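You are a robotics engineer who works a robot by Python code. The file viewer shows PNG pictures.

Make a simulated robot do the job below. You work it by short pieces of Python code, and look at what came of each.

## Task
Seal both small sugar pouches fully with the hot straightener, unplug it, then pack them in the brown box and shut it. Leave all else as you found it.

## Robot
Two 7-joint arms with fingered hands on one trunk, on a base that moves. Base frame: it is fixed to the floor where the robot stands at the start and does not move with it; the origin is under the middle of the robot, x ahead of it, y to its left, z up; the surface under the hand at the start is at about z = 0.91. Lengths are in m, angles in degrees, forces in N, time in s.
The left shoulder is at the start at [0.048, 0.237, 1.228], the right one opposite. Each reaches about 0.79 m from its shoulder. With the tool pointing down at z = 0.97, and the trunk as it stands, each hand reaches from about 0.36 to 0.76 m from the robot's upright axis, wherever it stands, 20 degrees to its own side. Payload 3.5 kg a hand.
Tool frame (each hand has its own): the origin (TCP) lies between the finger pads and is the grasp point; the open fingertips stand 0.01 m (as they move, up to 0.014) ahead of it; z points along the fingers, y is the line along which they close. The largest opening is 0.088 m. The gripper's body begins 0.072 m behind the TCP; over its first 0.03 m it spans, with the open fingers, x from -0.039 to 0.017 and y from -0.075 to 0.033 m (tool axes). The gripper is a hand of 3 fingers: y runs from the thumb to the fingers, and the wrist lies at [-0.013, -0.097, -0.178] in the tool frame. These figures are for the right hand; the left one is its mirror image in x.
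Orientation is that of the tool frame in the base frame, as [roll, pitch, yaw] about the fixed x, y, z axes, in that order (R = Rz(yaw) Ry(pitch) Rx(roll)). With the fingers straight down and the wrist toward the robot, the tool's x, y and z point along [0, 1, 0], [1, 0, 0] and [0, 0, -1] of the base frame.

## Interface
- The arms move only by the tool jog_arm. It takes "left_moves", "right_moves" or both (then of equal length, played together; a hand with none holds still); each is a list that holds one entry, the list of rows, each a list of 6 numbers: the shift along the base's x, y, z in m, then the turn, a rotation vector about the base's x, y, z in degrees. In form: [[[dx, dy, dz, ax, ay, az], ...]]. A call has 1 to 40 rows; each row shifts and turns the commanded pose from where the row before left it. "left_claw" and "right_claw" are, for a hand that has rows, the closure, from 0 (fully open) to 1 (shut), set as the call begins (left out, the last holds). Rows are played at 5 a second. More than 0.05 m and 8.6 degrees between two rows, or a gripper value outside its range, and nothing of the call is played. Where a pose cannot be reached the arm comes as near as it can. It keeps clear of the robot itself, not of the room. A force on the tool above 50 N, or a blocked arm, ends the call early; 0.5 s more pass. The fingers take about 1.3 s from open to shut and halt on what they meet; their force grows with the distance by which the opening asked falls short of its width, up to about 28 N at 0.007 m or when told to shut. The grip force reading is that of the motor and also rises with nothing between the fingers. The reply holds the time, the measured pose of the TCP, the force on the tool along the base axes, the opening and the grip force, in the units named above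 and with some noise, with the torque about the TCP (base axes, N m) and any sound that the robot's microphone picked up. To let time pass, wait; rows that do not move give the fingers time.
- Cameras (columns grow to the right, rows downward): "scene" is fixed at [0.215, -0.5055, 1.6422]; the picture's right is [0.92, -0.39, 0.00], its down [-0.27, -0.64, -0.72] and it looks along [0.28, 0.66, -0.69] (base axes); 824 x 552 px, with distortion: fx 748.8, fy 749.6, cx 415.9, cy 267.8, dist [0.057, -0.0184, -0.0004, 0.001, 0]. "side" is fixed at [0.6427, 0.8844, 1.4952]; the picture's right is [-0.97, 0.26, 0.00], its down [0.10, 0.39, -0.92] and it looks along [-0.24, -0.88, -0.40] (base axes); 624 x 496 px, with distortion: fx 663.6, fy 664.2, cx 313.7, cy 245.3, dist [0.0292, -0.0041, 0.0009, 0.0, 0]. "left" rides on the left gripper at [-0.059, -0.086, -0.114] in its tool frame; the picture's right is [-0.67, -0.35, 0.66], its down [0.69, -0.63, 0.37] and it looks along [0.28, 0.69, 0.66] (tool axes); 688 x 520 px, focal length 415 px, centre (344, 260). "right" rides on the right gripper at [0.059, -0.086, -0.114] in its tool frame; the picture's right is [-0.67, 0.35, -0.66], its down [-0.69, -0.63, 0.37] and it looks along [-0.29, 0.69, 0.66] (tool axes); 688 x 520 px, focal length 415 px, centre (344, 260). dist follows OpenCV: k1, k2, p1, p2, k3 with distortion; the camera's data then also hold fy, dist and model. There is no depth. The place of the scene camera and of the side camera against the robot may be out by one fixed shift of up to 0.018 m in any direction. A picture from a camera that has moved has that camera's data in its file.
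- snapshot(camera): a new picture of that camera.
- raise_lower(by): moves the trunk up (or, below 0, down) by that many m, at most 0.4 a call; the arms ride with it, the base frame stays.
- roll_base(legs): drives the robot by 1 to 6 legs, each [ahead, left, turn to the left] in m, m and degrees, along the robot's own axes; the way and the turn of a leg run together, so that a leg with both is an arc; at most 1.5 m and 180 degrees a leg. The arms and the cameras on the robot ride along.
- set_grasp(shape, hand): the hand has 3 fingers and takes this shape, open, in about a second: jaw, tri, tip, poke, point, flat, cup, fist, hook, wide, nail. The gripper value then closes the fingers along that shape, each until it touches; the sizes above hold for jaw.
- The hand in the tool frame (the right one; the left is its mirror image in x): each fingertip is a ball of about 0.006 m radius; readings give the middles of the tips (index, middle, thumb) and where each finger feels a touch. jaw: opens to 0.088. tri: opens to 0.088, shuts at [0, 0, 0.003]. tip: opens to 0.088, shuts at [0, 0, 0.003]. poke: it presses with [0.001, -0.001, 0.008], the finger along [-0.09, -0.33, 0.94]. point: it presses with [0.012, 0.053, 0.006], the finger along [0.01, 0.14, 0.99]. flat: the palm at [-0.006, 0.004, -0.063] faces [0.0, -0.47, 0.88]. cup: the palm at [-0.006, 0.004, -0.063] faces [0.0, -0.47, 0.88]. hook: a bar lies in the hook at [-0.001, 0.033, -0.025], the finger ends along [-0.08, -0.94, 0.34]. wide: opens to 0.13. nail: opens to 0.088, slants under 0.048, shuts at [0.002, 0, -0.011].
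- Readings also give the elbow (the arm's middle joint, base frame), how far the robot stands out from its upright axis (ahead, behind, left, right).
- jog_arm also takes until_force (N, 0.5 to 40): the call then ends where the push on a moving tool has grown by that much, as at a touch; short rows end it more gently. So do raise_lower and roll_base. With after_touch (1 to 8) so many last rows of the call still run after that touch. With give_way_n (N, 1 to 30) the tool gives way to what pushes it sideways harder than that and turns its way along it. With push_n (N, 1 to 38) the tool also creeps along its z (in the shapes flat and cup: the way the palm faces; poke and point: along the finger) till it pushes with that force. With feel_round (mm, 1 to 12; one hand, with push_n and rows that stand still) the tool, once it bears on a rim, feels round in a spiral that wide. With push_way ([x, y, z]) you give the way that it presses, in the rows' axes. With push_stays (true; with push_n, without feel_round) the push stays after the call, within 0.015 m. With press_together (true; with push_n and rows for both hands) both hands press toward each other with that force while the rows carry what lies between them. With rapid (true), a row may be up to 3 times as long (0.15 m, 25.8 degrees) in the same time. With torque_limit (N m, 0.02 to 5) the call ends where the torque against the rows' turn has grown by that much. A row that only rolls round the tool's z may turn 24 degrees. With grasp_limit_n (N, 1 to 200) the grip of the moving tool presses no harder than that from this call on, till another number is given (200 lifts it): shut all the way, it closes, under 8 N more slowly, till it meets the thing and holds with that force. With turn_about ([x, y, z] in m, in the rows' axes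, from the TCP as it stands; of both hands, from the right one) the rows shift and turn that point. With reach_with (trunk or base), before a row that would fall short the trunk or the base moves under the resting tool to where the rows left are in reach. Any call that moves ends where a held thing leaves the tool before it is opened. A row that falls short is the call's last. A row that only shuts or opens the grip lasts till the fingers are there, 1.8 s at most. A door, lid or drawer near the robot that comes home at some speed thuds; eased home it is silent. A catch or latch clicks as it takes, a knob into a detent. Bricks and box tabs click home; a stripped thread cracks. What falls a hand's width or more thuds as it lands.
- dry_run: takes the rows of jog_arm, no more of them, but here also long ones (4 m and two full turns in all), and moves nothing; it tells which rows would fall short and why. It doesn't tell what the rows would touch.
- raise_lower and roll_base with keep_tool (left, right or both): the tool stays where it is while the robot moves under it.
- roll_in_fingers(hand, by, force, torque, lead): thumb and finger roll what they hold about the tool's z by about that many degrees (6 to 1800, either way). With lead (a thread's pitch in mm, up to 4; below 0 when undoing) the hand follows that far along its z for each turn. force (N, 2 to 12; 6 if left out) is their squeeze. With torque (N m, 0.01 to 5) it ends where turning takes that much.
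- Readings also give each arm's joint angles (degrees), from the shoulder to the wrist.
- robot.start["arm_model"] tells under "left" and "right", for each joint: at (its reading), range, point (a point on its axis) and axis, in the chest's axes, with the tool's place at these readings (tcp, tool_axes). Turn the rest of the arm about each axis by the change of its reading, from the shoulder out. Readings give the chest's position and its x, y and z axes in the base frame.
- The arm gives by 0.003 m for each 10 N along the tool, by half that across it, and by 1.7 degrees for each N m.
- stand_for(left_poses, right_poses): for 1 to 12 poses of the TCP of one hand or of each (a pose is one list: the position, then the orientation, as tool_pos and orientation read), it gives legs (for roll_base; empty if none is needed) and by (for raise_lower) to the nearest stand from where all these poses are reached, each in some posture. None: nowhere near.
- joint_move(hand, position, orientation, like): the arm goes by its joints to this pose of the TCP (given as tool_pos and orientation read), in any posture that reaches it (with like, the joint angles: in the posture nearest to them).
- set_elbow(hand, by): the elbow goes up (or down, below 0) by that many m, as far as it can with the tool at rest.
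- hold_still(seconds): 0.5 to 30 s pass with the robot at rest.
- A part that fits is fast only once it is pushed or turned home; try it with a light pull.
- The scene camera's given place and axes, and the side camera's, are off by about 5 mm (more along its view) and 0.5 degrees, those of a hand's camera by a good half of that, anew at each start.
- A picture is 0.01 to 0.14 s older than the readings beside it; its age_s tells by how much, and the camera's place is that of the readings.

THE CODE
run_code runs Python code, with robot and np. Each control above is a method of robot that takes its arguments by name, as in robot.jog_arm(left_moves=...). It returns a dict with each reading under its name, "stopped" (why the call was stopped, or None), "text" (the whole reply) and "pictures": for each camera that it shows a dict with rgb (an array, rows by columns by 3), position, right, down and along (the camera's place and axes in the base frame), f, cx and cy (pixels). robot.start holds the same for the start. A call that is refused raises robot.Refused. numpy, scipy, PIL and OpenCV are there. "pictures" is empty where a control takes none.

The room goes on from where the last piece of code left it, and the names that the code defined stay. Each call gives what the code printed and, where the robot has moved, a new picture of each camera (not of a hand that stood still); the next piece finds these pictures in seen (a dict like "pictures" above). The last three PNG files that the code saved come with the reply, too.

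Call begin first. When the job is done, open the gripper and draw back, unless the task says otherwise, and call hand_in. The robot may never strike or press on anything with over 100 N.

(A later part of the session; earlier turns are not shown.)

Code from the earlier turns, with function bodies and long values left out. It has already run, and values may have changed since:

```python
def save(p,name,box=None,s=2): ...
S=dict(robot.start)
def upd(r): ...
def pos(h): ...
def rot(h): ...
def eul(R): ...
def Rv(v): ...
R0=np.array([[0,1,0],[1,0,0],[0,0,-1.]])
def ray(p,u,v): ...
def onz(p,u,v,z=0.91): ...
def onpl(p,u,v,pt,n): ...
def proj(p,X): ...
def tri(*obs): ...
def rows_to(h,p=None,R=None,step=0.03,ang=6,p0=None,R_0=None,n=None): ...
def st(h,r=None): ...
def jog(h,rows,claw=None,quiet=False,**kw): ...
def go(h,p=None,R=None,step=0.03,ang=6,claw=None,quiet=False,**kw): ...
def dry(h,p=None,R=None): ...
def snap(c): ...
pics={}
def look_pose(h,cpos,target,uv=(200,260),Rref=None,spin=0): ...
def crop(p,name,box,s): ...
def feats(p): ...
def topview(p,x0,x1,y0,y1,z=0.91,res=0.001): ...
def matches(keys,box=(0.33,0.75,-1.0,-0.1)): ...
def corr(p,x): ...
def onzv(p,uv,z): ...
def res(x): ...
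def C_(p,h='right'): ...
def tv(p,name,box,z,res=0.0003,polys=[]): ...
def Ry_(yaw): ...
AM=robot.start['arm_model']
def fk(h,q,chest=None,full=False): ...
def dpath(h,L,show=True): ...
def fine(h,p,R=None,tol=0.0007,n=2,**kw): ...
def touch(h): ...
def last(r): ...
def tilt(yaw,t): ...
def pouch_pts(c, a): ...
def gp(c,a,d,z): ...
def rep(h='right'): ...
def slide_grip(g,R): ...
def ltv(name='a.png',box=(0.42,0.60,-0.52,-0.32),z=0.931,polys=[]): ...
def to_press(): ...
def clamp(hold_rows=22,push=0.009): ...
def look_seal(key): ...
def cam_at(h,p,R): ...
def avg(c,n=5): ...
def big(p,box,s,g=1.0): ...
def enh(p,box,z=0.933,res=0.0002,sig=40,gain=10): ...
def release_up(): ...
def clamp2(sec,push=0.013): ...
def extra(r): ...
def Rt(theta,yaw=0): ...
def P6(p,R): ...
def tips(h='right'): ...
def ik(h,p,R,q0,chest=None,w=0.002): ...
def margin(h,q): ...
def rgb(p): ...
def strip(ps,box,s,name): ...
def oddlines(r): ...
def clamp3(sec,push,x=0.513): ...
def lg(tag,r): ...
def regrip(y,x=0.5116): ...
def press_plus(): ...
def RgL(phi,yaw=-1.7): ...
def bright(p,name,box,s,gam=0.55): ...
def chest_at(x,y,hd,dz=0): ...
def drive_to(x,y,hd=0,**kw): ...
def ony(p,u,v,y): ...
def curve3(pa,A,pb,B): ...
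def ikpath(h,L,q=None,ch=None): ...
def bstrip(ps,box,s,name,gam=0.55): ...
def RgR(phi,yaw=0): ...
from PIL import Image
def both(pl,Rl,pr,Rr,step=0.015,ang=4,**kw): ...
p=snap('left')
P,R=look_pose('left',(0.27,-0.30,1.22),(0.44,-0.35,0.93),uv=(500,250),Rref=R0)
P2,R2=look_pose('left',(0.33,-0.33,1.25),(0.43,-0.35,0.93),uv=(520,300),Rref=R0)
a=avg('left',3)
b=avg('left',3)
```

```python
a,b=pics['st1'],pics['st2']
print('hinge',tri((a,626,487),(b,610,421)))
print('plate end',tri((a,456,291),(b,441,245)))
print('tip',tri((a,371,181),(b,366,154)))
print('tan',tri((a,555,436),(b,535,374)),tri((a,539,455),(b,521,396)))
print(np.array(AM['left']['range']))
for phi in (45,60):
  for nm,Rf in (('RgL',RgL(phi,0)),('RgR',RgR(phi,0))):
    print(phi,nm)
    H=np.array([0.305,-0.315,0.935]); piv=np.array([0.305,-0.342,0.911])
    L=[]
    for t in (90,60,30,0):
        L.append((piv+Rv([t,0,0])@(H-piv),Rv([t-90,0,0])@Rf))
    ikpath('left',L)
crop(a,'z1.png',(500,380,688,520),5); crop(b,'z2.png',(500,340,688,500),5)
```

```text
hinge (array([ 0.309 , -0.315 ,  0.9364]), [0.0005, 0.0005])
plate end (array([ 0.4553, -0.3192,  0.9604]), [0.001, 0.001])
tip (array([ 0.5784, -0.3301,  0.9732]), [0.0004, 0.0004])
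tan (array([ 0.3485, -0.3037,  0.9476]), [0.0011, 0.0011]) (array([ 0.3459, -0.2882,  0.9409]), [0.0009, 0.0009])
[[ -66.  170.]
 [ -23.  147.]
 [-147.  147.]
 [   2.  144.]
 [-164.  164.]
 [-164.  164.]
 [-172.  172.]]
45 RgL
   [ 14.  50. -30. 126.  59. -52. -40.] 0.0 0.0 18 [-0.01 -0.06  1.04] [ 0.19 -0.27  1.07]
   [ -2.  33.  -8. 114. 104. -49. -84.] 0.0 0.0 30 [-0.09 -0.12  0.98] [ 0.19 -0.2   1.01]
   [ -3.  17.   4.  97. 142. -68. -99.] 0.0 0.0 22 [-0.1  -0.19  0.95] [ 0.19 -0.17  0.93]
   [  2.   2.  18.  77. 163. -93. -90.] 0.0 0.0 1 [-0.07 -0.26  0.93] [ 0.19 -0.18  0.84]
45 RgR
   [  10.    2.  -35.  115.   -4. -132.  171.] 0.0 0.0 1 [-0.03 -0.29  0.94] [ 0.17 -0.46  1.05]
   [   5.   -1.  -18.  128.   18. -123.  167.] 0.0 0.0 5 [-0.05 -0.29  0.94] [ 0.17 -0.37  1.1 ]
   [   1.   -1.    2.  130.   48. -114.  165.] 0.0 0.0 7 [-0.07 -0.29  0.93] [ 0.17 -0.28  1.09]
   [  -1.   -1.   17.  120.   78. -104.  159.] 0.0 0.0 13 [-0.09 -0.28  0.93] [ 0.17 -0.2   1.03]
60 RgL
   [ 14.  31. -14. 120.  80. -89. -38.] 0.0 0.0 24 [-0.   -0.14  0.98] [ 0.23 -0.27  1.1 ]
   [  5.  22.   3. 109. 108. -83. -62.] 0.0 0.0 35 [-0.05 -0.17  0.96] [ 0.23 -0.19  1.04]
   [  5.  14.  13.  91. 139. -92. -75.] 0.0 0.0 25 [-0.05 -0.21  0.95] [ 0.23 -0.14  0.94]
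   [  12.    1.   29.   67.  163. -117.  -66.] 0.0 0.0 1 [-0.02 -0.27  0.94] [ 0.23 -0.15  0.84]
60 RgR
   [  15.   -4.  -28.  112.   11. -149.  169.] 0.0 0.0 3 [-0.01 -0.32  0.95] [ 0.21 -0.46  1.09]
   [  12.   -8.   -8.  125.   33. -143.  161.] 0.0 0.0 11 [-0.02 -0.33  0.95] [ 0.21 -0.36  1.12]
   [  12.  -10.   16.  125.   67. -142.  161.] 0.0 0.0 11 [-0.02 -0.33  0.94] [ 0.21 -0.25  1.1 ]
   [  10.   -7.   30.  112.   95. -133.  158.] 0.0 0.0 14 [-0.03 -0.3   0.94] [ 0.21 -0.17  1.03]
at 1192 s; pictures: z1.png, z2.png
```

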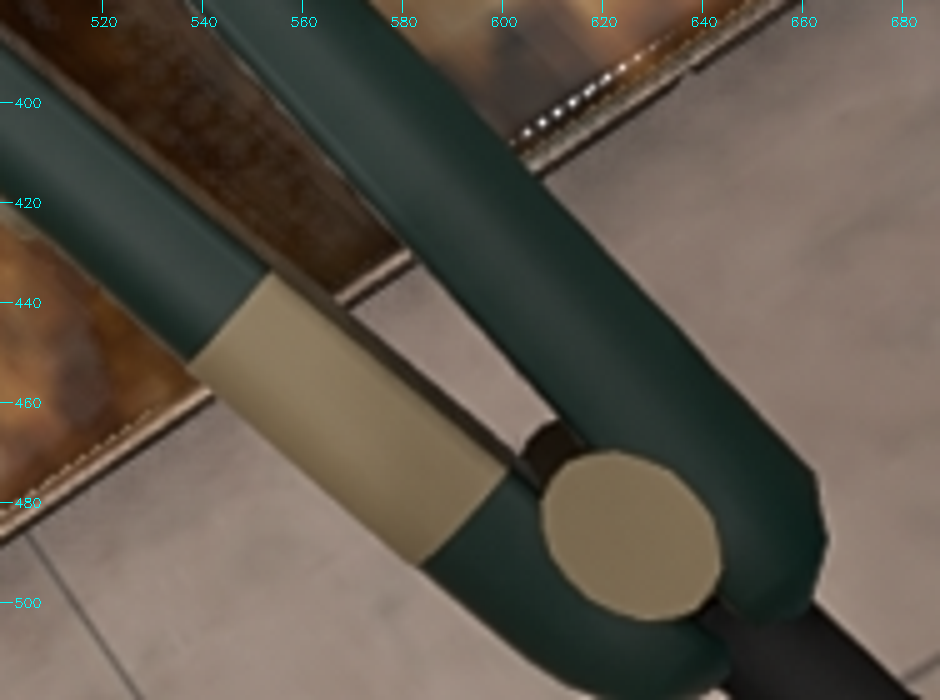

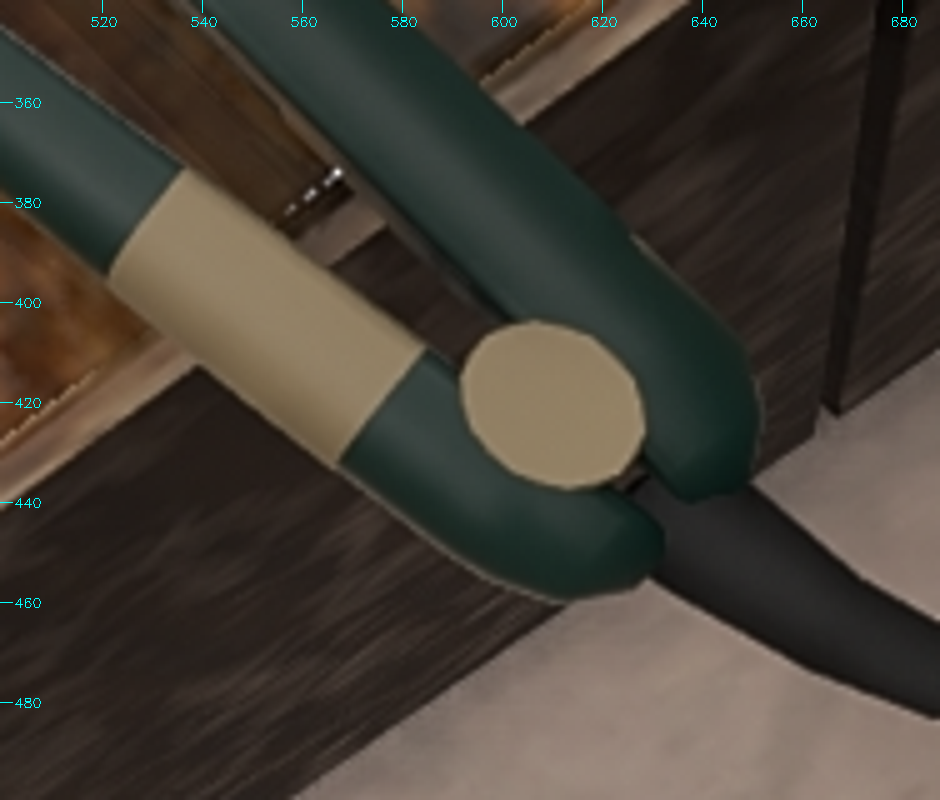

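```python
H=np.array([0.309,-0.315,0.920]); piv=np.array([0.309,-0.340,0.908])
q0=S['left_joint angles']
for phi in (30,40):
  for by,dz in ((-0.527,0),(-0.45,0),(-0.527,-0.1),(-0.45,-0.1),(-0.6,-0.1)):
    print(phi,by,dz)
    Rf=RgL(phi,0)
    L=[(piv+Rv([t,0,0])@(H-piv),Rv([t-90,0,0])@Rf) for t in (90,60,30,0)]
    ikpath('left',L,q=[14,50,-30,126,59,-52,-40],ch=chest_at(-0.118,by,0,dz))
```

```text
30 -0.527 0
   [  4.  48. -28. 125.  44. -34. -55.] 0.0 0.0 19 [-0.06 -0.07  1.02] [ 0.16 -0.26  1.03]
   [  7.  60. -41. 114.  35.  16. -45.] 0.0 0.0 30 [-0.05 -0.03  1.07] [ 0.16 -0.2   0.97]
   [  8.  54. -46.  98.  23.  53. -36.] 0.0 0.0 46 [-0.04 -0.05  1.04] [ 0.16 -0.19  0.9 ]
   [  8.  41. -47.  80.  16.  83. -27.] 0.0 0.0 64 [-0.04 -0.1   1.  ] [ 0.16 -0.22  0.82]
30 -0.45 0
   [  8.  34. -34. 124.  33. -46. -47.] 0.0 0.0 20 [-0.04 -0.05  0.98] [ 0.16 -0.26  1.03]
   [  6.  44. -38. 116.  33.  -1. -47.] 0.0 0.0 28 [-0.05 -0.01  1.01] [ 0.16 -0.2   0.97]
   [  7.  42. -44. 100.  23.  41. -38.] 0.0 0.0 44 [-0.04 -0.02  1.  ] [ 0.16 -0.19  0.9 ]
   [  8.  31. -46.  82.  15.  74. -30.] 0.0 0.0 54 [-0.04 -0.07  0.97] [ 0.16 -0.22  0.82]
30 -0.527 -0.1
   [ 11.  54. -20. 137.  54. -51. -40.] 0.0 0.0 7 [-0.02 -0.05  0.96] [ 0.16 -0.26  1.03]
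   [  4.  65. -25. 128.  52.  -1. -44.] 0.0 0.0 16 [-0.05 -0.01  1.  ] [ 0.16 -0.2   0.97]
   [  3.  62. -34. 117.  36.  37. -34.] 0.0 0.0 27 [-0.06 -0.02  0.98] [ 0.16 -0.19  0.9 ]
   [  3.  49. -37. 104.  29.  63. -26.] 0.0 0.0 40 [-0.06 -0.07  0.92] [ 0.16 -0.22  0.82]
30 -0.45 -0.1
   [ 19.  38. -30. 137.  44. -67. -31.] 0.0 0.0 7 [ 0.02 -0.04  0.91] [ 0.16 -0.26  1.03]
   [  6.  42. -24. 131.  46. -24. -42.] 0.0 0.0 13 [-0.04 -0.02  0.9 ] [ 0.16 -0.2   0.97]
   [  4.  45. -33. 119.  36.  20. -36.] 0.0 0.0 25 [-0.06 -0.    0.91] [ 0.16 -0.19  0.9 ]
   [  4.  36. -37. 106.  27.  52. -29.] 0.0 0.0 38 [-0.06 -0.04  0.88] [ 0.16 -0.22  0.82]
30 -0.6 -0.1
   [  1.  69. -11. 133.  68. -33. -56.] 0.0 0.0 11 [-0.06 -0.08  1.02] [ 0.16 -0.26  1.03]
   [  4.  84. -31. 122.  43.  23. -37.] 0.0 0.0 22 [-0.06 -0.06  1.09] [ 0.16 -0.2   0.97]
   [  2.  73. -35. 110.  32.  53. -29.] 0.0 0.0 34 [-0.06 -0.07  1.03] [ 0.16 -0.19  0.9 ]
   [  3.  59. -37.  99.  29.  74. -21.] 0.0 0.0 45 [-0.06 -0.11  0.96] [ 0.16 -0.22  0.82]
40 -0.527 0
   [ 10.  51. -29. 125.  55. -45. -47.] 0.0 0.0 19 [-0.03 -0.06  1.04] [ 0.18 -0.26  1.06]
   [ -4.  30.  -5. 112. 107. -48. -95.] 0.0 0.0 32 [-0.1  -0.13  0.97] [ 0.18 -0.19  0.99]
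   [  -5.   15.    6.   95.  143.  -68. -107.] 0.0 0.0 21 [-0.1  -0.2   0.94] [ 0.18 -0.17  0.91]
   [  2.  -0.  19.  75. 163. -92. -96.] 0.0 0.0 1 [-0.07 -0.28  0.93] [ 0.18 -0.19  0.82]
40 -0.45 0
   [ 14.  37. -34. 125.  44. -57. -38.] 0.0 0.0 19 [-0.   -0.04  0.99] [ 0.18 -0.26  1.06]
   [ 15.  53. -44. 116.  44.  -3. -41.] 0.0 0.0 28 [-0.01  0.02  1.05] [ 0.18 -0.19  0.99]
   [ 16.  51. -53. 100.  26.  44. -30.] 0.0 0.0 44 [-0.01  0.01  1.04] [ 0.18 -0.17  0.91]
   [ 15.  37. -54.  78.  15.  80. -24.] 0.0 0.0 60 [-0.   -0.05  0.99] [ 0.18 -0.19  0.82]
40 -0.527 -0.1
   [ 19.  59. -22. 135.  66. -58. -32.] 0.0 0.0 9 [ 0.01 -0.04  0.98] [ 0.18 -0.26  1.06]
   [  0.  43.  -4. 126.  98. -43. -69.] 0.0 0.0 18 [-0.07 -0.08  0.91] [ 0.18 -0.19  0.99]
   [ -4.  20.   7. 113. 132. -56. -89.] 0.0 0.0 31 [-0.1  -0.18  0.85] [ 0.18 -0.17  0.91]
   [ -4.   4.  12.  99. 156. -68. -93.] 0.0 0.0 8 [-0.1  -0.25  0.83] [ 0.18 -0.19  0.82]
40 -0.45 -0.1
   [ 27.  43. -31. 135.  56. -74. -20.] 0.0 0.0 9 [ 0.06 -0.03  0.94] [ 0.18 -0.26  1.06]
   [ 10.  44. -22. 130.  66. -33. -44.] 0.0 0.0 14 [-0.02 -0.01  0.92] [ 0.18 -0.19  0.99]
   [ 13.  57. -42. 118.  40.  26. -29.] 0.0 0.0 26 [-0.02  0.03  0.96] [ 0.18 -0.17  0.91]
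   [ 11.  45. -45. 103.  27.  60. -23.] 0.0 0.0 41 [-0.02 -0.01  0.91] [ 0.18 -0.19  0.82]
40 -0.6 -0.1
   [  7.  70. -11. 131.  82. -45. -52.] 0.0 0.0 13 [-0.04 -0.08  1.03] [ 0.18 -0.26  1.06]
   [ -4.  45.   7. 119. 119. -52. -82.] 0.0 0.0 25 [-0.09 -0.14  0.92] [ 0.18 -0.19  0.99]
   [ -4.  27.  14. 106. 146. -64. -91.] 0.0 0.0 18 [-0.1  -0.21  0.87] [ 0.18 -0.17  0.91]
   [ -2.  10.  20.  93. 163. -76. -86.] 0.0 0.0 1 [-0.09 -0.29  0.84] [ 0.18 -0.19  0.82]
at 1192 s; pictures: none, as the robot has not moved
```

```python
Rf=RgL(30,0); Rs=Rv([-90,0,0])@Rf; print(Rs.round(2))
L=[((0.26,-0.24,1.06),RgL(45,0)),((0.255,-0.25,1.0),Rv([-45,0,0])@Rf),(H-0.07*Rs[:,2],Rs)]
dpath('left',L); ikpath('left',L)
go('left',*L[0],claw=0.3,step=0.025,ang=6)
print(S['left_joint angles'],S['left_elbow'])
```

```text
[[ 0.5   0.    0.87]
 [ 0.87 -0.   -0.5 ]
 [ 0.    1.   -0.  ]]
14 every row is in reach
   [  17.    9.   35.  137.  127. -153.  -24.] 0.0 0.0 7 [ 0.01 -0.22  0.95] [ 0.14 -0.14  1.19]
   [  18.  -21.   67.  119.  138. -142.  -54.] 0.0 0.0 2 [-0.01 -0.37  0.96] [ 0.11 -0.11  1.  ]
   [   4.  -22.   54.   87.  152. -116.  -74.] 0.0 0.0 1 [-0.07 -0.37  0.95] [ 0.1  -0.18  0.82]
left pos [ 0.2602 -0.2393  1.0605] ori [179.8, -45.3, -0.4] F [0.4, 0.1, -0.2] T [0.01, 0.0, 0.02] gap 0.064 grip 0.2 t 1195.5 stop None
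[5.1, 31.7, 24.1, 135.6, 110.7, -109.5, -44.5] [-0.0514, -0.1153, 0.9854]
at 1196 s; pictures: scene, left, side
```

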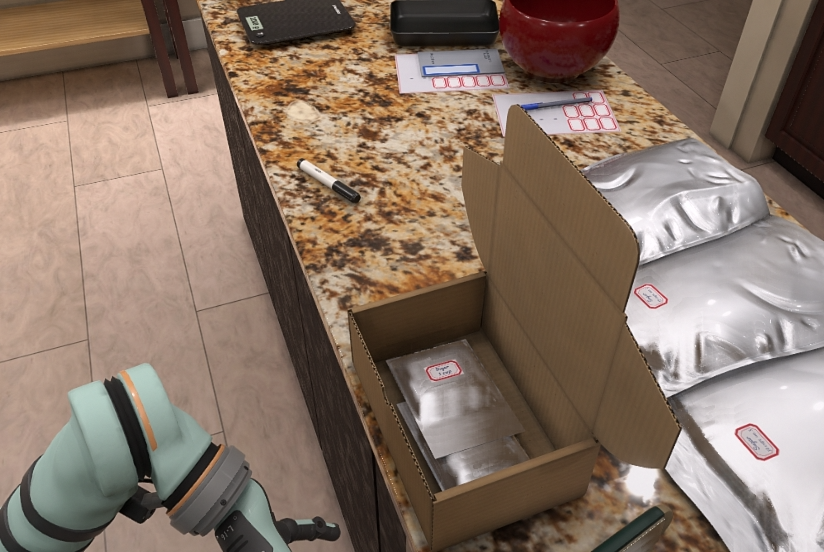

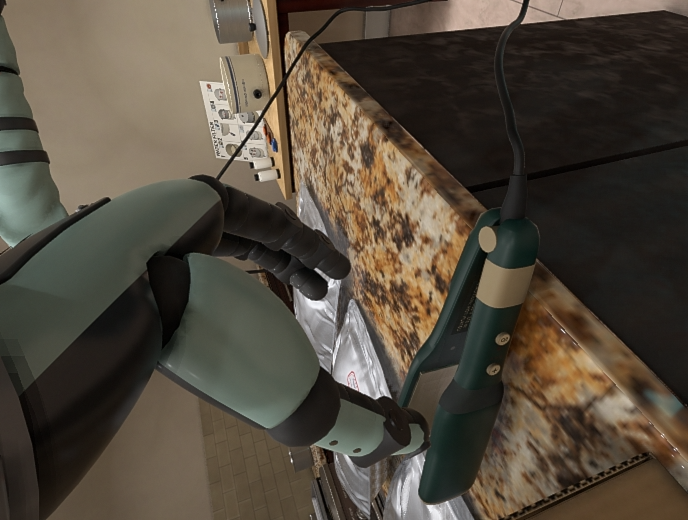

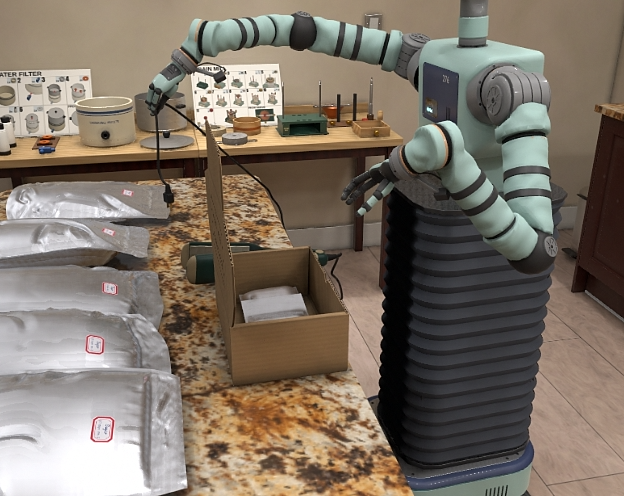

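```python
pics['st3']=seen['left']
print(tri((pics['st1'],626,487),(pics['st2'],610,421),(pics['st3'],487,238)))
go('left',(0.25,-0.26,1.0),RgL(25,0),step=0.02,ang=5)
r=upd(robot.set_elbow(hand='left',by=0.10)); print(S['left_joint angles'],S['left_elbow'])
L=[((0.25,-0.265,0.97),Rv([-45,0,0])@Rf),(H-0.07*Rs[:,2],Rs)]
dpath('left',L); ikpath('left',L)
```

```text
(array([ 0.3081, -0.3157,  0.94  ]), [0.0009, 0.0014, 0.002])
left pos [ 0.2496 -0.2598  0.9992] ori [179.9, -65.0, 0.2] F [-0.4, -1.0, -0.4] T [0.01, 0.0, 0.03] gap 0.064 grip 0.0 t 1196.8 stop None
[-20.1, 46.5, 4.9, 136.5, 82.8, -42.1, -88.7] [-0.173, -0.0642, 1.0414]
7 every row is in reach
   [ -18.   19.   13.  114.  136.  -62. -109.] 0.0 0.0 28 [-0.18 -0.18  0.96] [ 0.1  -0.13  0.97]
   [ -9.  -6.  24.  86. 163. -92. -97.] 0.0 0.0 1 [-0.13 -0.3   0.94] [ 0.1  -0.18  0.82]
at 1198 s; pictures: scene, left, side
```

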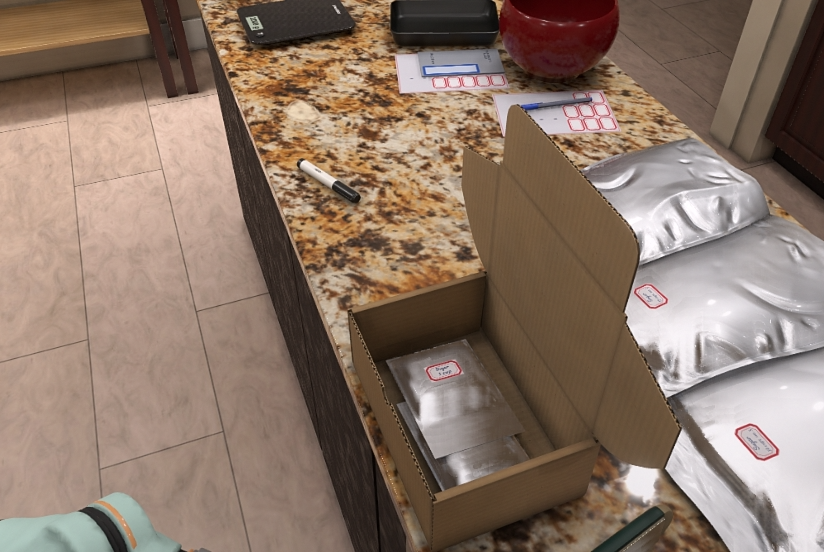

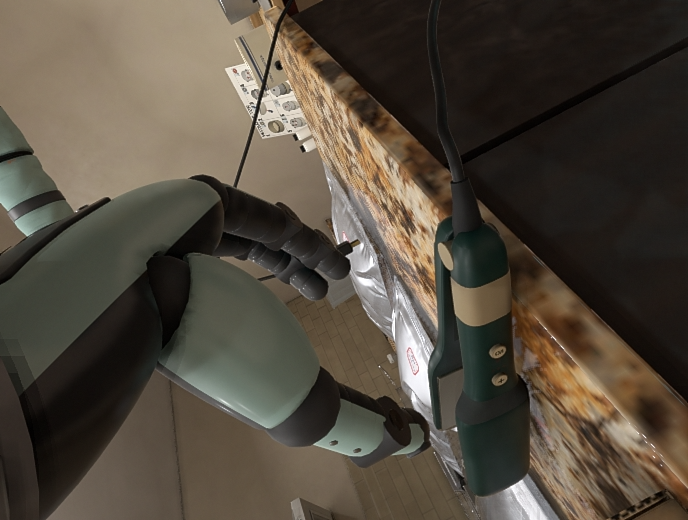

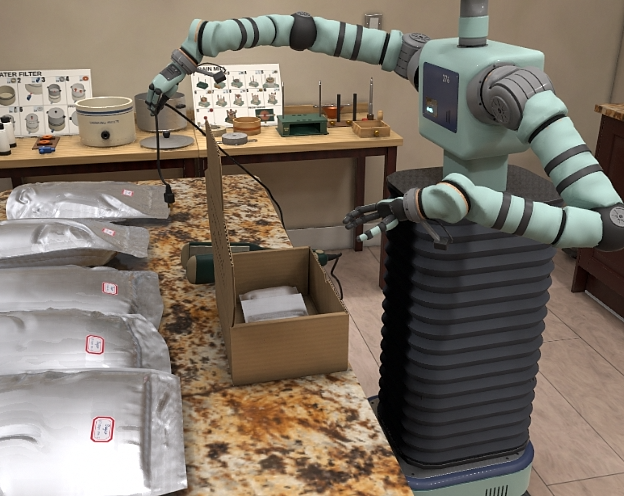

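```python
H=np.array([0.309,-0.315,0.922])
r=upd(robot.set_elbow(hand='left',by=0.08)); print(S['left_joint angles'],S['left_elbow'])
go('left',(0.245,-0.26,0.975),Rv([-45,0,0])@Rf,step=0.02,ang=5); print(S['left_joint angles'],S['left_elbow'])
go('left',H-0.07*Rs[:,2],Rs,step=0.02,ang=5); print(S['left_joint angles'],S['left_elbow'])
```

```text
[-20.3, 65.4, -3.7, 136.5, 69.5, -20.5, -78.5] [-0.1496, -0.0108, 1.1147]
left pos [ 0.2452 -0.2608  0.9735] ori [116.2, -37.7, 50.9] F [-1.1, 1.2, 1.4] T [-0.01, -0.02, 0.0] gap 0.064 grip 0.0 t 1202.2 stop None
[-0.5, 80.2, -46.6, 116.2, 34.0, 53.4, -49.1] [-0.0804, 0.0073, 1.1653]
left pos [ 0.2475 -0.281   0.9216] ori [89.9, -0.2, 59.7] F [0.6, -0.8, 0.6] T [0.03, 0.01, 0.02] gap 0.064 grip 0.0 t 1204.5 stop None
[3.5, 51.0, -53.5, 87.7, 16.9, 93.1, -35.2] [-0.0694, -0.0637, 1.0279]
at 1205 s; pictures: scene, left, side
```

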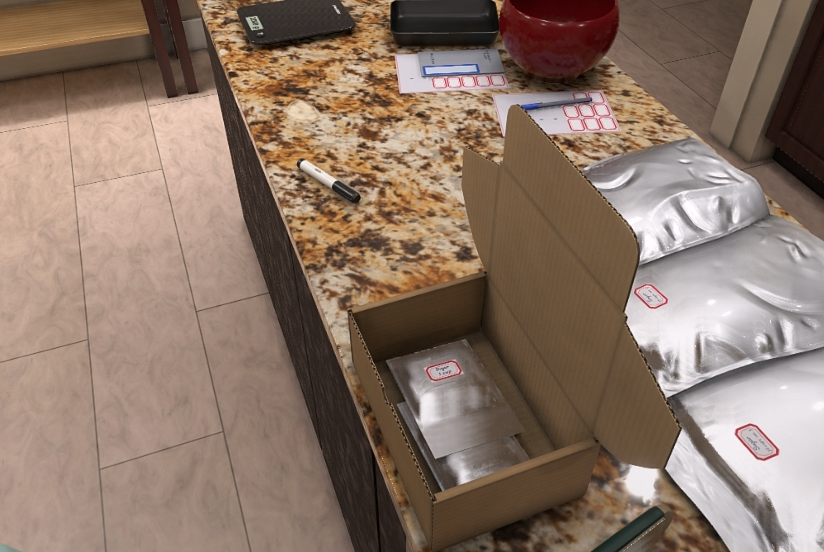

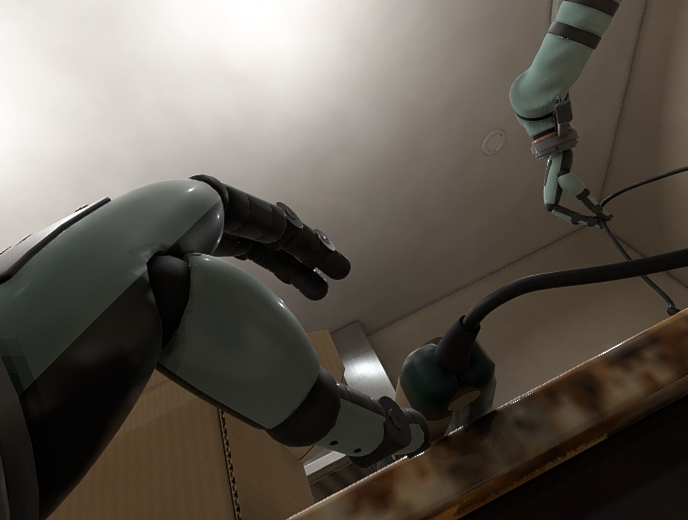

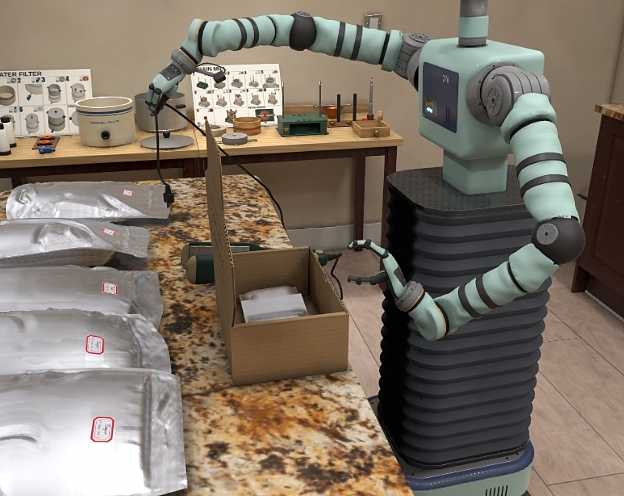

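```python
p=seen['left']; pics['st4']=p
o,d=ray(p,464,401); t=(0.309-o[0])/d[0]; print(o+t*d)
go('left',H+0.003*Rs[:,2]+[0.002,0,0],Rs,step=0.008,until_force=2.5)
print(oddlines(S) if 'text' in S else '')
```

```text
[ 0.309  -0.3147  0.9083]
left pos [ 0.3141 -0.3164  0.9221] ori [89.9, -0.3, 60.1] F [-0.3, -0.5, 0.1] T [-0.02, -0.05, -0.01] gap 0.064 grip 0.1 t 1207.9 stop None
[]
at 1208 s; pictures: scene, left, side
```

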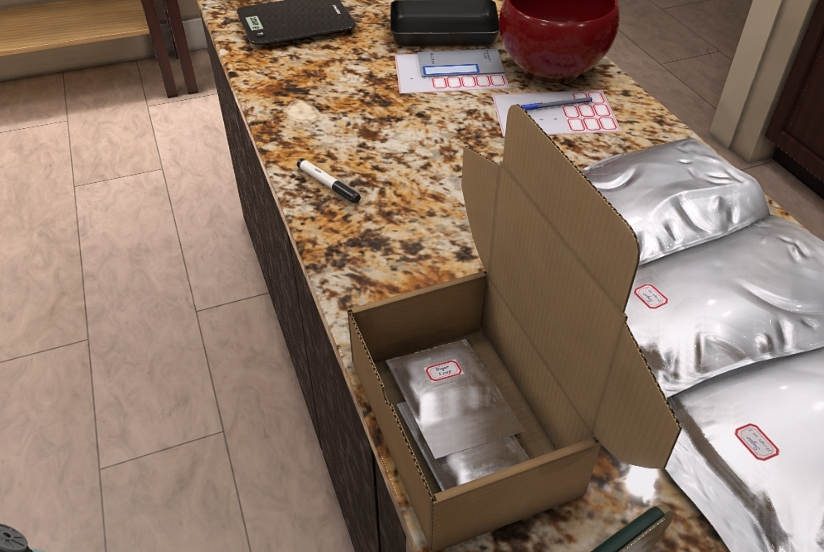

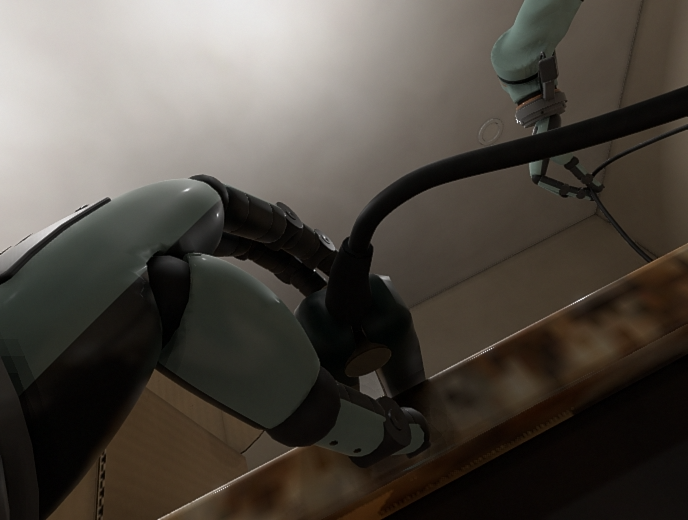

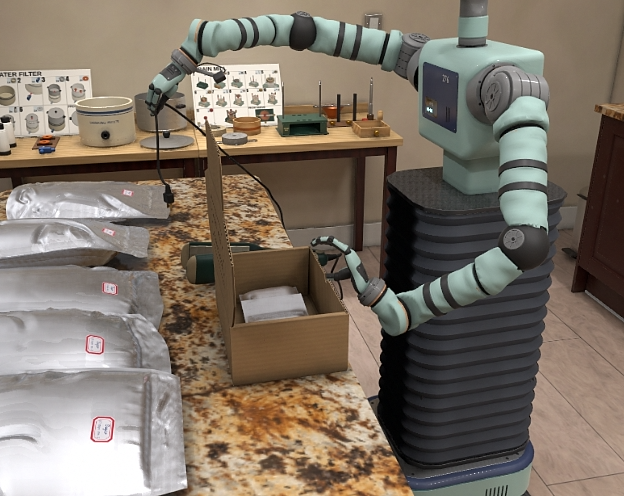

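```python
go('left',(0.3085,-0.3145,0.9235),Rs,step=0.004)
r=jog('left',[[0,0,0,0,0,0]]*8,claw=1.0,grasp_limit_n=20)
print([l for l in r['text'].split('\n') if l.startswith('left')])
```

```text
left pos [ 0.3083 -0.3133  0.922 ] ori [90.6, 0.4, 60.3] F [-0.2, -0.1, 2.0] T [0.01, 0.0, -0.02] gap 0.064 grip 0.0 t 1208.7 stop None
left pos [ 0.3085 -0.3138  0.9225] ori [90.3, 0.3, 60.2] F [0.6, -0.5, 1.7] T [-0.06, -0.1, -0.03] gap 0.0216 grip 20.3 t 1212.5 stop None
['left_tool_pos: [0.3085, -0.3138, 0.9225]', 'left_orientation: [90.3, 0.3, 60.2]', 'left_wrist_force: [0.6, -0.5, 1.7]', 'left_mean force: [0.19, -0.41, 1.11]', 'left_torque: [-0.06, -0.1, -0.03]', 'left_finger_gap: 0.0216', 'left_grip_force: 20.3', 'left_shape: jaw', 'left_fingertips: [[-0.0054, 0.0171, 0.0036], [0.0094, 0.0201, 0.0025], [0.0005, -0.0171, 0.0013]]', 'left_touch: [[-0.0052, 0.0147, 0.0037], [0.0101, 0.0158, 0.0032], [0.0002, -0.014, -0.0002]]', 'left_joint angles: [11.7, 44.5, -53.5, 81.9, 21.9, 85.7, -31.8]', 'left_elbow: [-0.0281, -0.0919, 1.0088]', "left joints allow a turn about the tool's z of: [360.0, -260.0]"]
at 1213 s; pictures: scene, left, side
```

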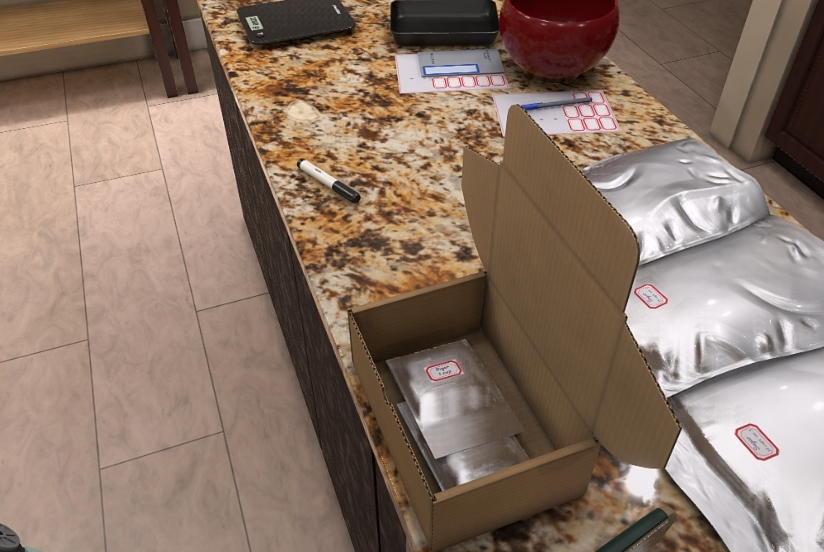

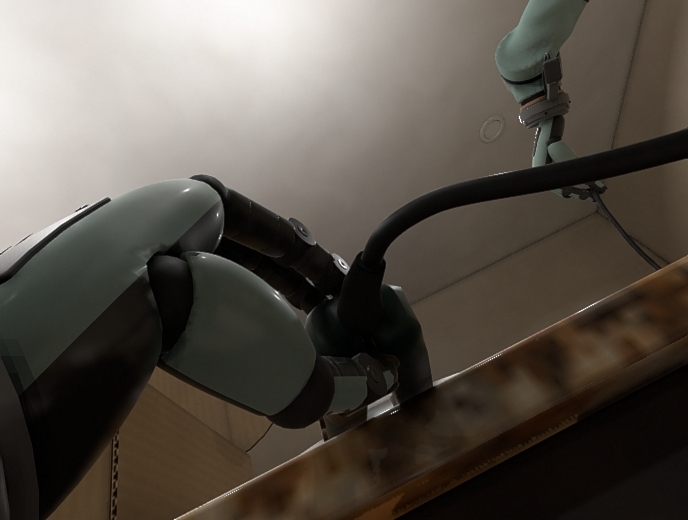

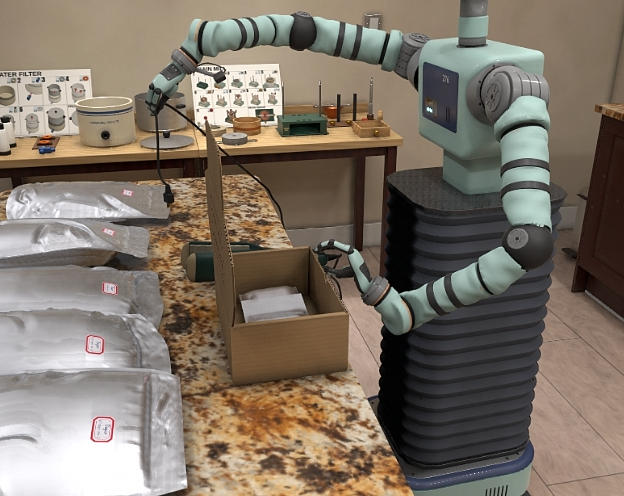

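```python
go('left',(0.3085,-0.322,0.932),Rv([-70,0,0])@Rf,step=0.003,ang=3)
r=go('left',(0.3085,-0.335,0.938),Rv([-45,0,0])@Rf,step=0.003,ang=3); print(oddlines(r), S['left_joint angles'])
```

```text
left pos [ 0.3087 -0.3221  0.9323] ori [100.3, -17.0, 58.1] F [0.3, 0.3, -1.3] T [0.03, 0.01, -0.01] gap 0.0209 grip 20.0 t 1214.2 stop None
left pos [ 0.308  -0.334   0.9379] ori [116.5, -38.1, 51.2] F [0.1, -0.9, -0.3] T [0.03, 0.03, -0.01] gap 0.0209 grip 14.5 t 1216.6 stop None
[] [11.2, 61.5, -49.9, 107.4, 36.5, 38.1, -48.0]
at 1217 s; pictures: scene, left, side
```

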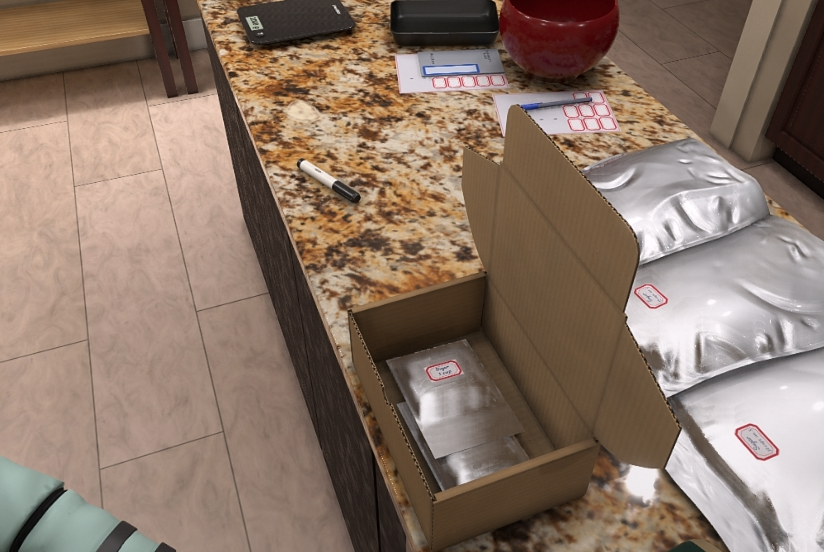

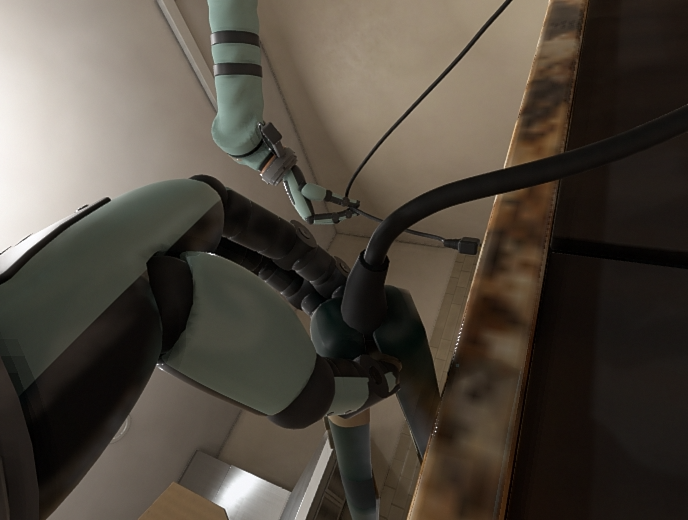

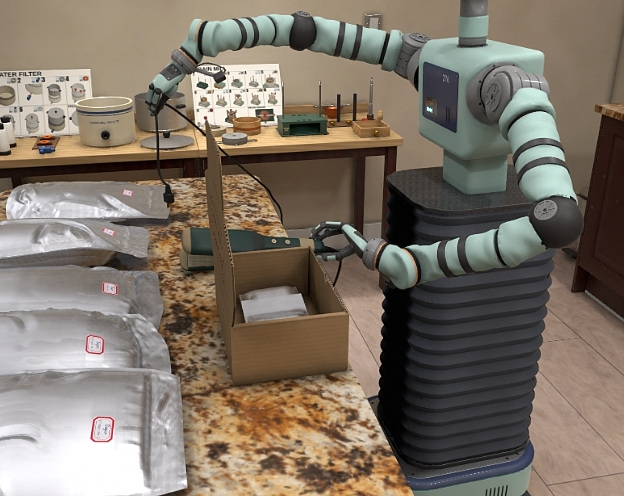

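```python
go('left',(0.3085,-0.352,0.939),Rv([-20,0,0])@Rf,step=0.003,ang=3)
r=go('left',(0.3085,-0.368,0.937),Rv([0,0,1.5])@Rf,step=0.003,ang=3); print(oddlines(r), S['left_joint angles'])
r=upd(robot.hold_still(seconds=1.5)); print(r['left_mean force'],r['left_torque'])
crop(snap('side'),'z1.png',(160,190,400,320),4)
```

```text
left pos [ 0.3101 -0.3521  0.9385] ori [144.5, -54.2, 29.9] F [0.6, 0.3, -1.0] T [0.04, 0.0, 0.06] gap 0.0211 grip 14.7 t 1219.0 stop None
left pos [ 0.309  -0.3684  0.9387] ori [178.8, -60.0, 2.6] F [0.1, 0.4, -0.2] T [-0.05, -0.06, 0.04] gap 0.0204 grip 19.5 t 1220.7 stop None
[] [3.6, 43.1, -27.2, 126.6, 40.8, -39.9, -51.9]
[0.45, 0.06, -0.35] [-0.03, -0.03, 0.01]
at 1222 s; pictures: scene, left, side, z1.png
```

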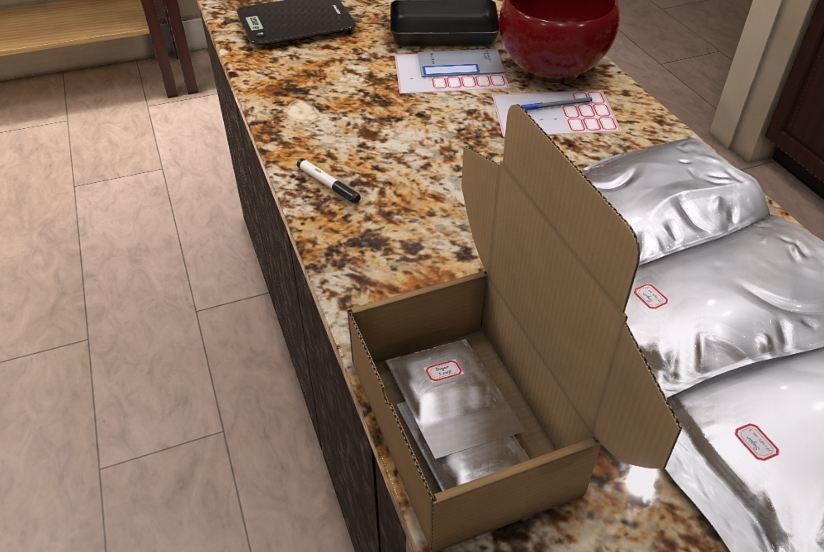

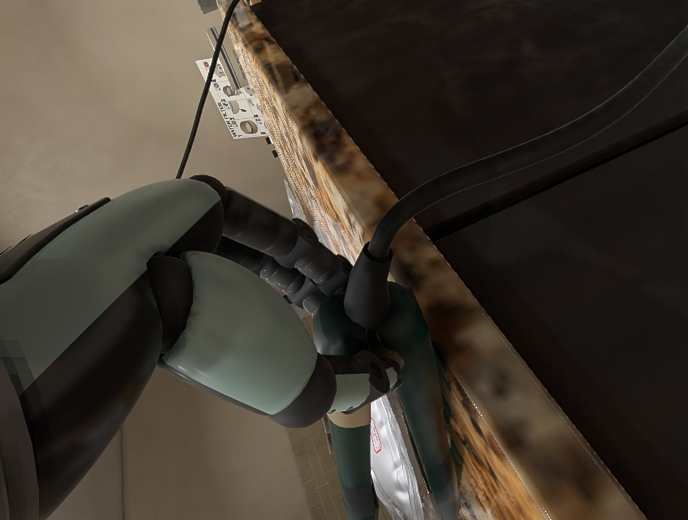

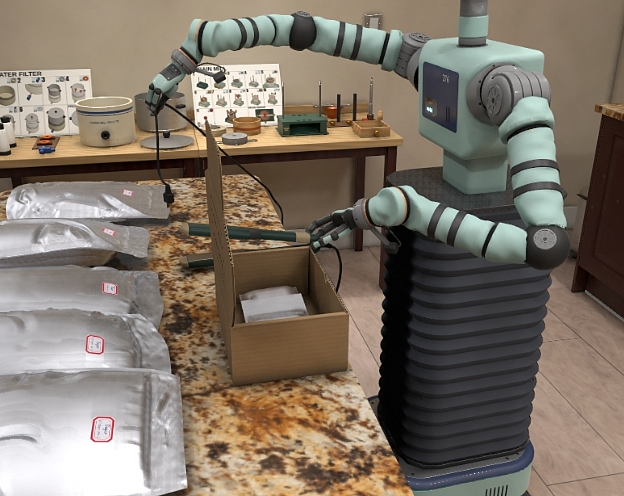

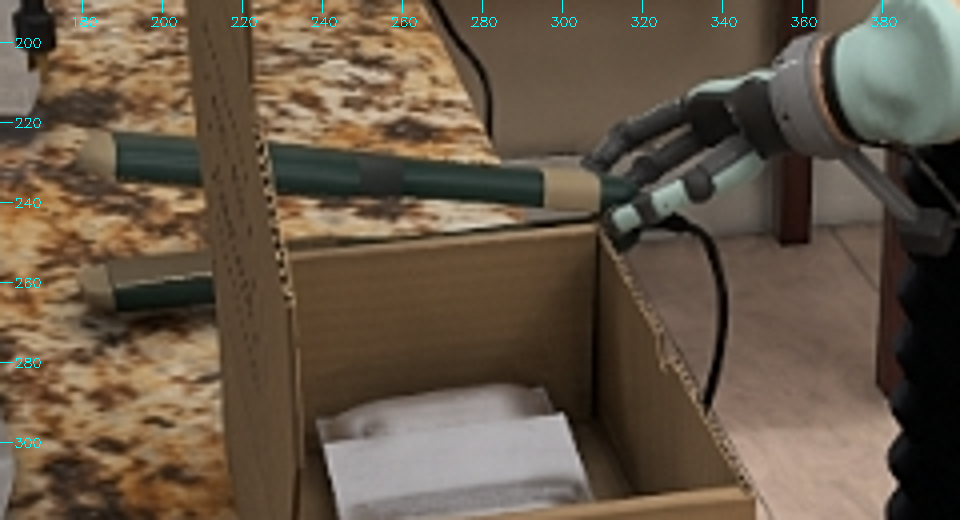

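```python
for i in range(5):
    r=jog('left',[[0,0,-0.002,0,0,0]]+[[0]*6]*4,quiet=True); print(pos('left').round(4),r['left_mean force'],r['left_torque'])
    if r['left_mean force'][2]>0.5: break
r=jog('left',[[0]*6]*6,claw=0.4); print(oddlines(r))
r=robot.hold_still(seconds=2); print(oddlines(r))
```

```text
[ 0.3078 -0.3674  0.9367] [0.93, 0.05, -0.25] [-0.06, -0.07, 0.03]
[ 0.309  -0.3687  0.9349] [0.67, 0.37, 2.81] [-0.05, -0.04, 0.01]
left pos [ 0.3088 -0.3689  0.9353] ori [179.9, -60.1, 1.6] F [-0.4, 0.4, 0.3] T [-0.03, -0.02, -0.01] gap 0.0521 grip 0.1 t 1227.8 stop None
[]
[]
at 1230 s; pictures: scene, left, side
```

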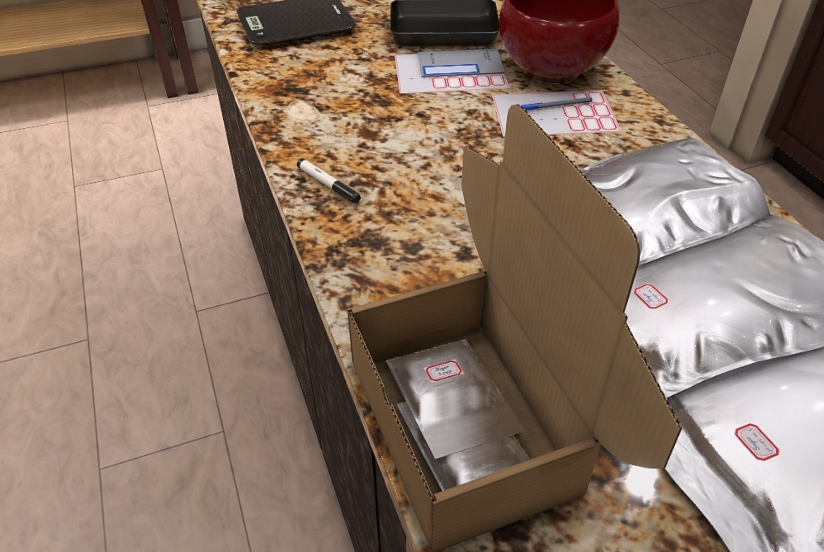

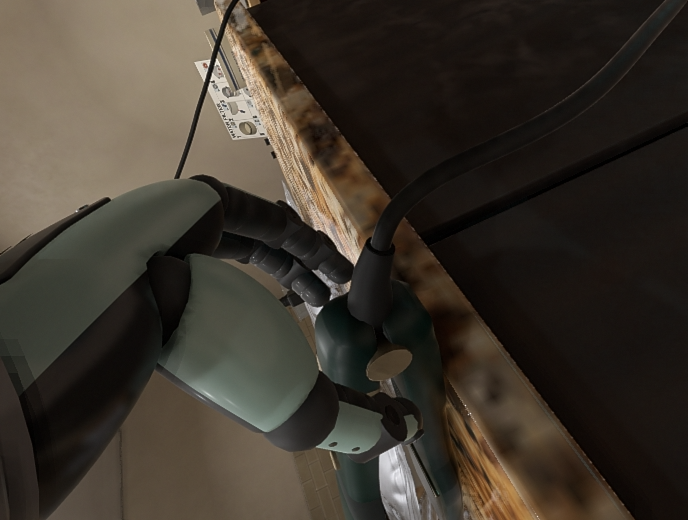

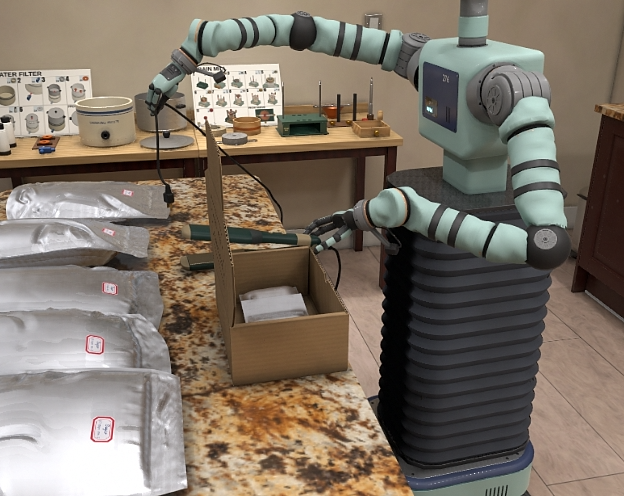

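```python
go('left',pos('left')-0.06*rot('left')[:,2],None,step=0.012,quiet=True)
go('left',(0.28,-0.33,1.10),RgL(50,0),step=0.02,quiet=True)
print(S['left_joint angles'])
P,R=look_pose('left',(0.28,-0.42,1.25),(0.52,-0.62,0.93),uv=(500,250),Rref=R0)
print(P,eul(R)); dpath('left',[(P,R)])
go('left',P,R,step=0.03,claw=0.3); print(S['left_joint angles'])
go('right',(0.575,-0.62,1.135),RgR(60,-50),step=0.012)
r=upd(robot.hold_still(seconds=3)); print(r['right_mean force'])
```

```text
[25.8, 71.3, -12.7, 138.8, 93.4, -66.9, -23.1]
[ 0.3808 -0.4321  1.1309] [172.9984  22.1978  73.4552]
7 every row is in reach
left pos [ 0.3821 -0.4328  1.1314] ori [173.2, 22.4, 73.5] F [0.6, -0.1, 0.2] T [0.0, 0.02, 0.0] gap 0.0586 grip 0.1 t 1236.9 stop None
[56.9, 50.3, -33.2, 114.6, 84.8, -85.8, 80.9]
right pos [ 0.5763 -0.6198  1.1352] ori [180.0, 29.9, 130.1] F [0.1, -0.2, -1.1] T [0.03, -0.03, 0.03] gap 0.0001 grip 13.9 t 1239.5 stop None
[-0.08, 0.09, -0.64]
at 1243 s; pictures: scene, right, left, side
```

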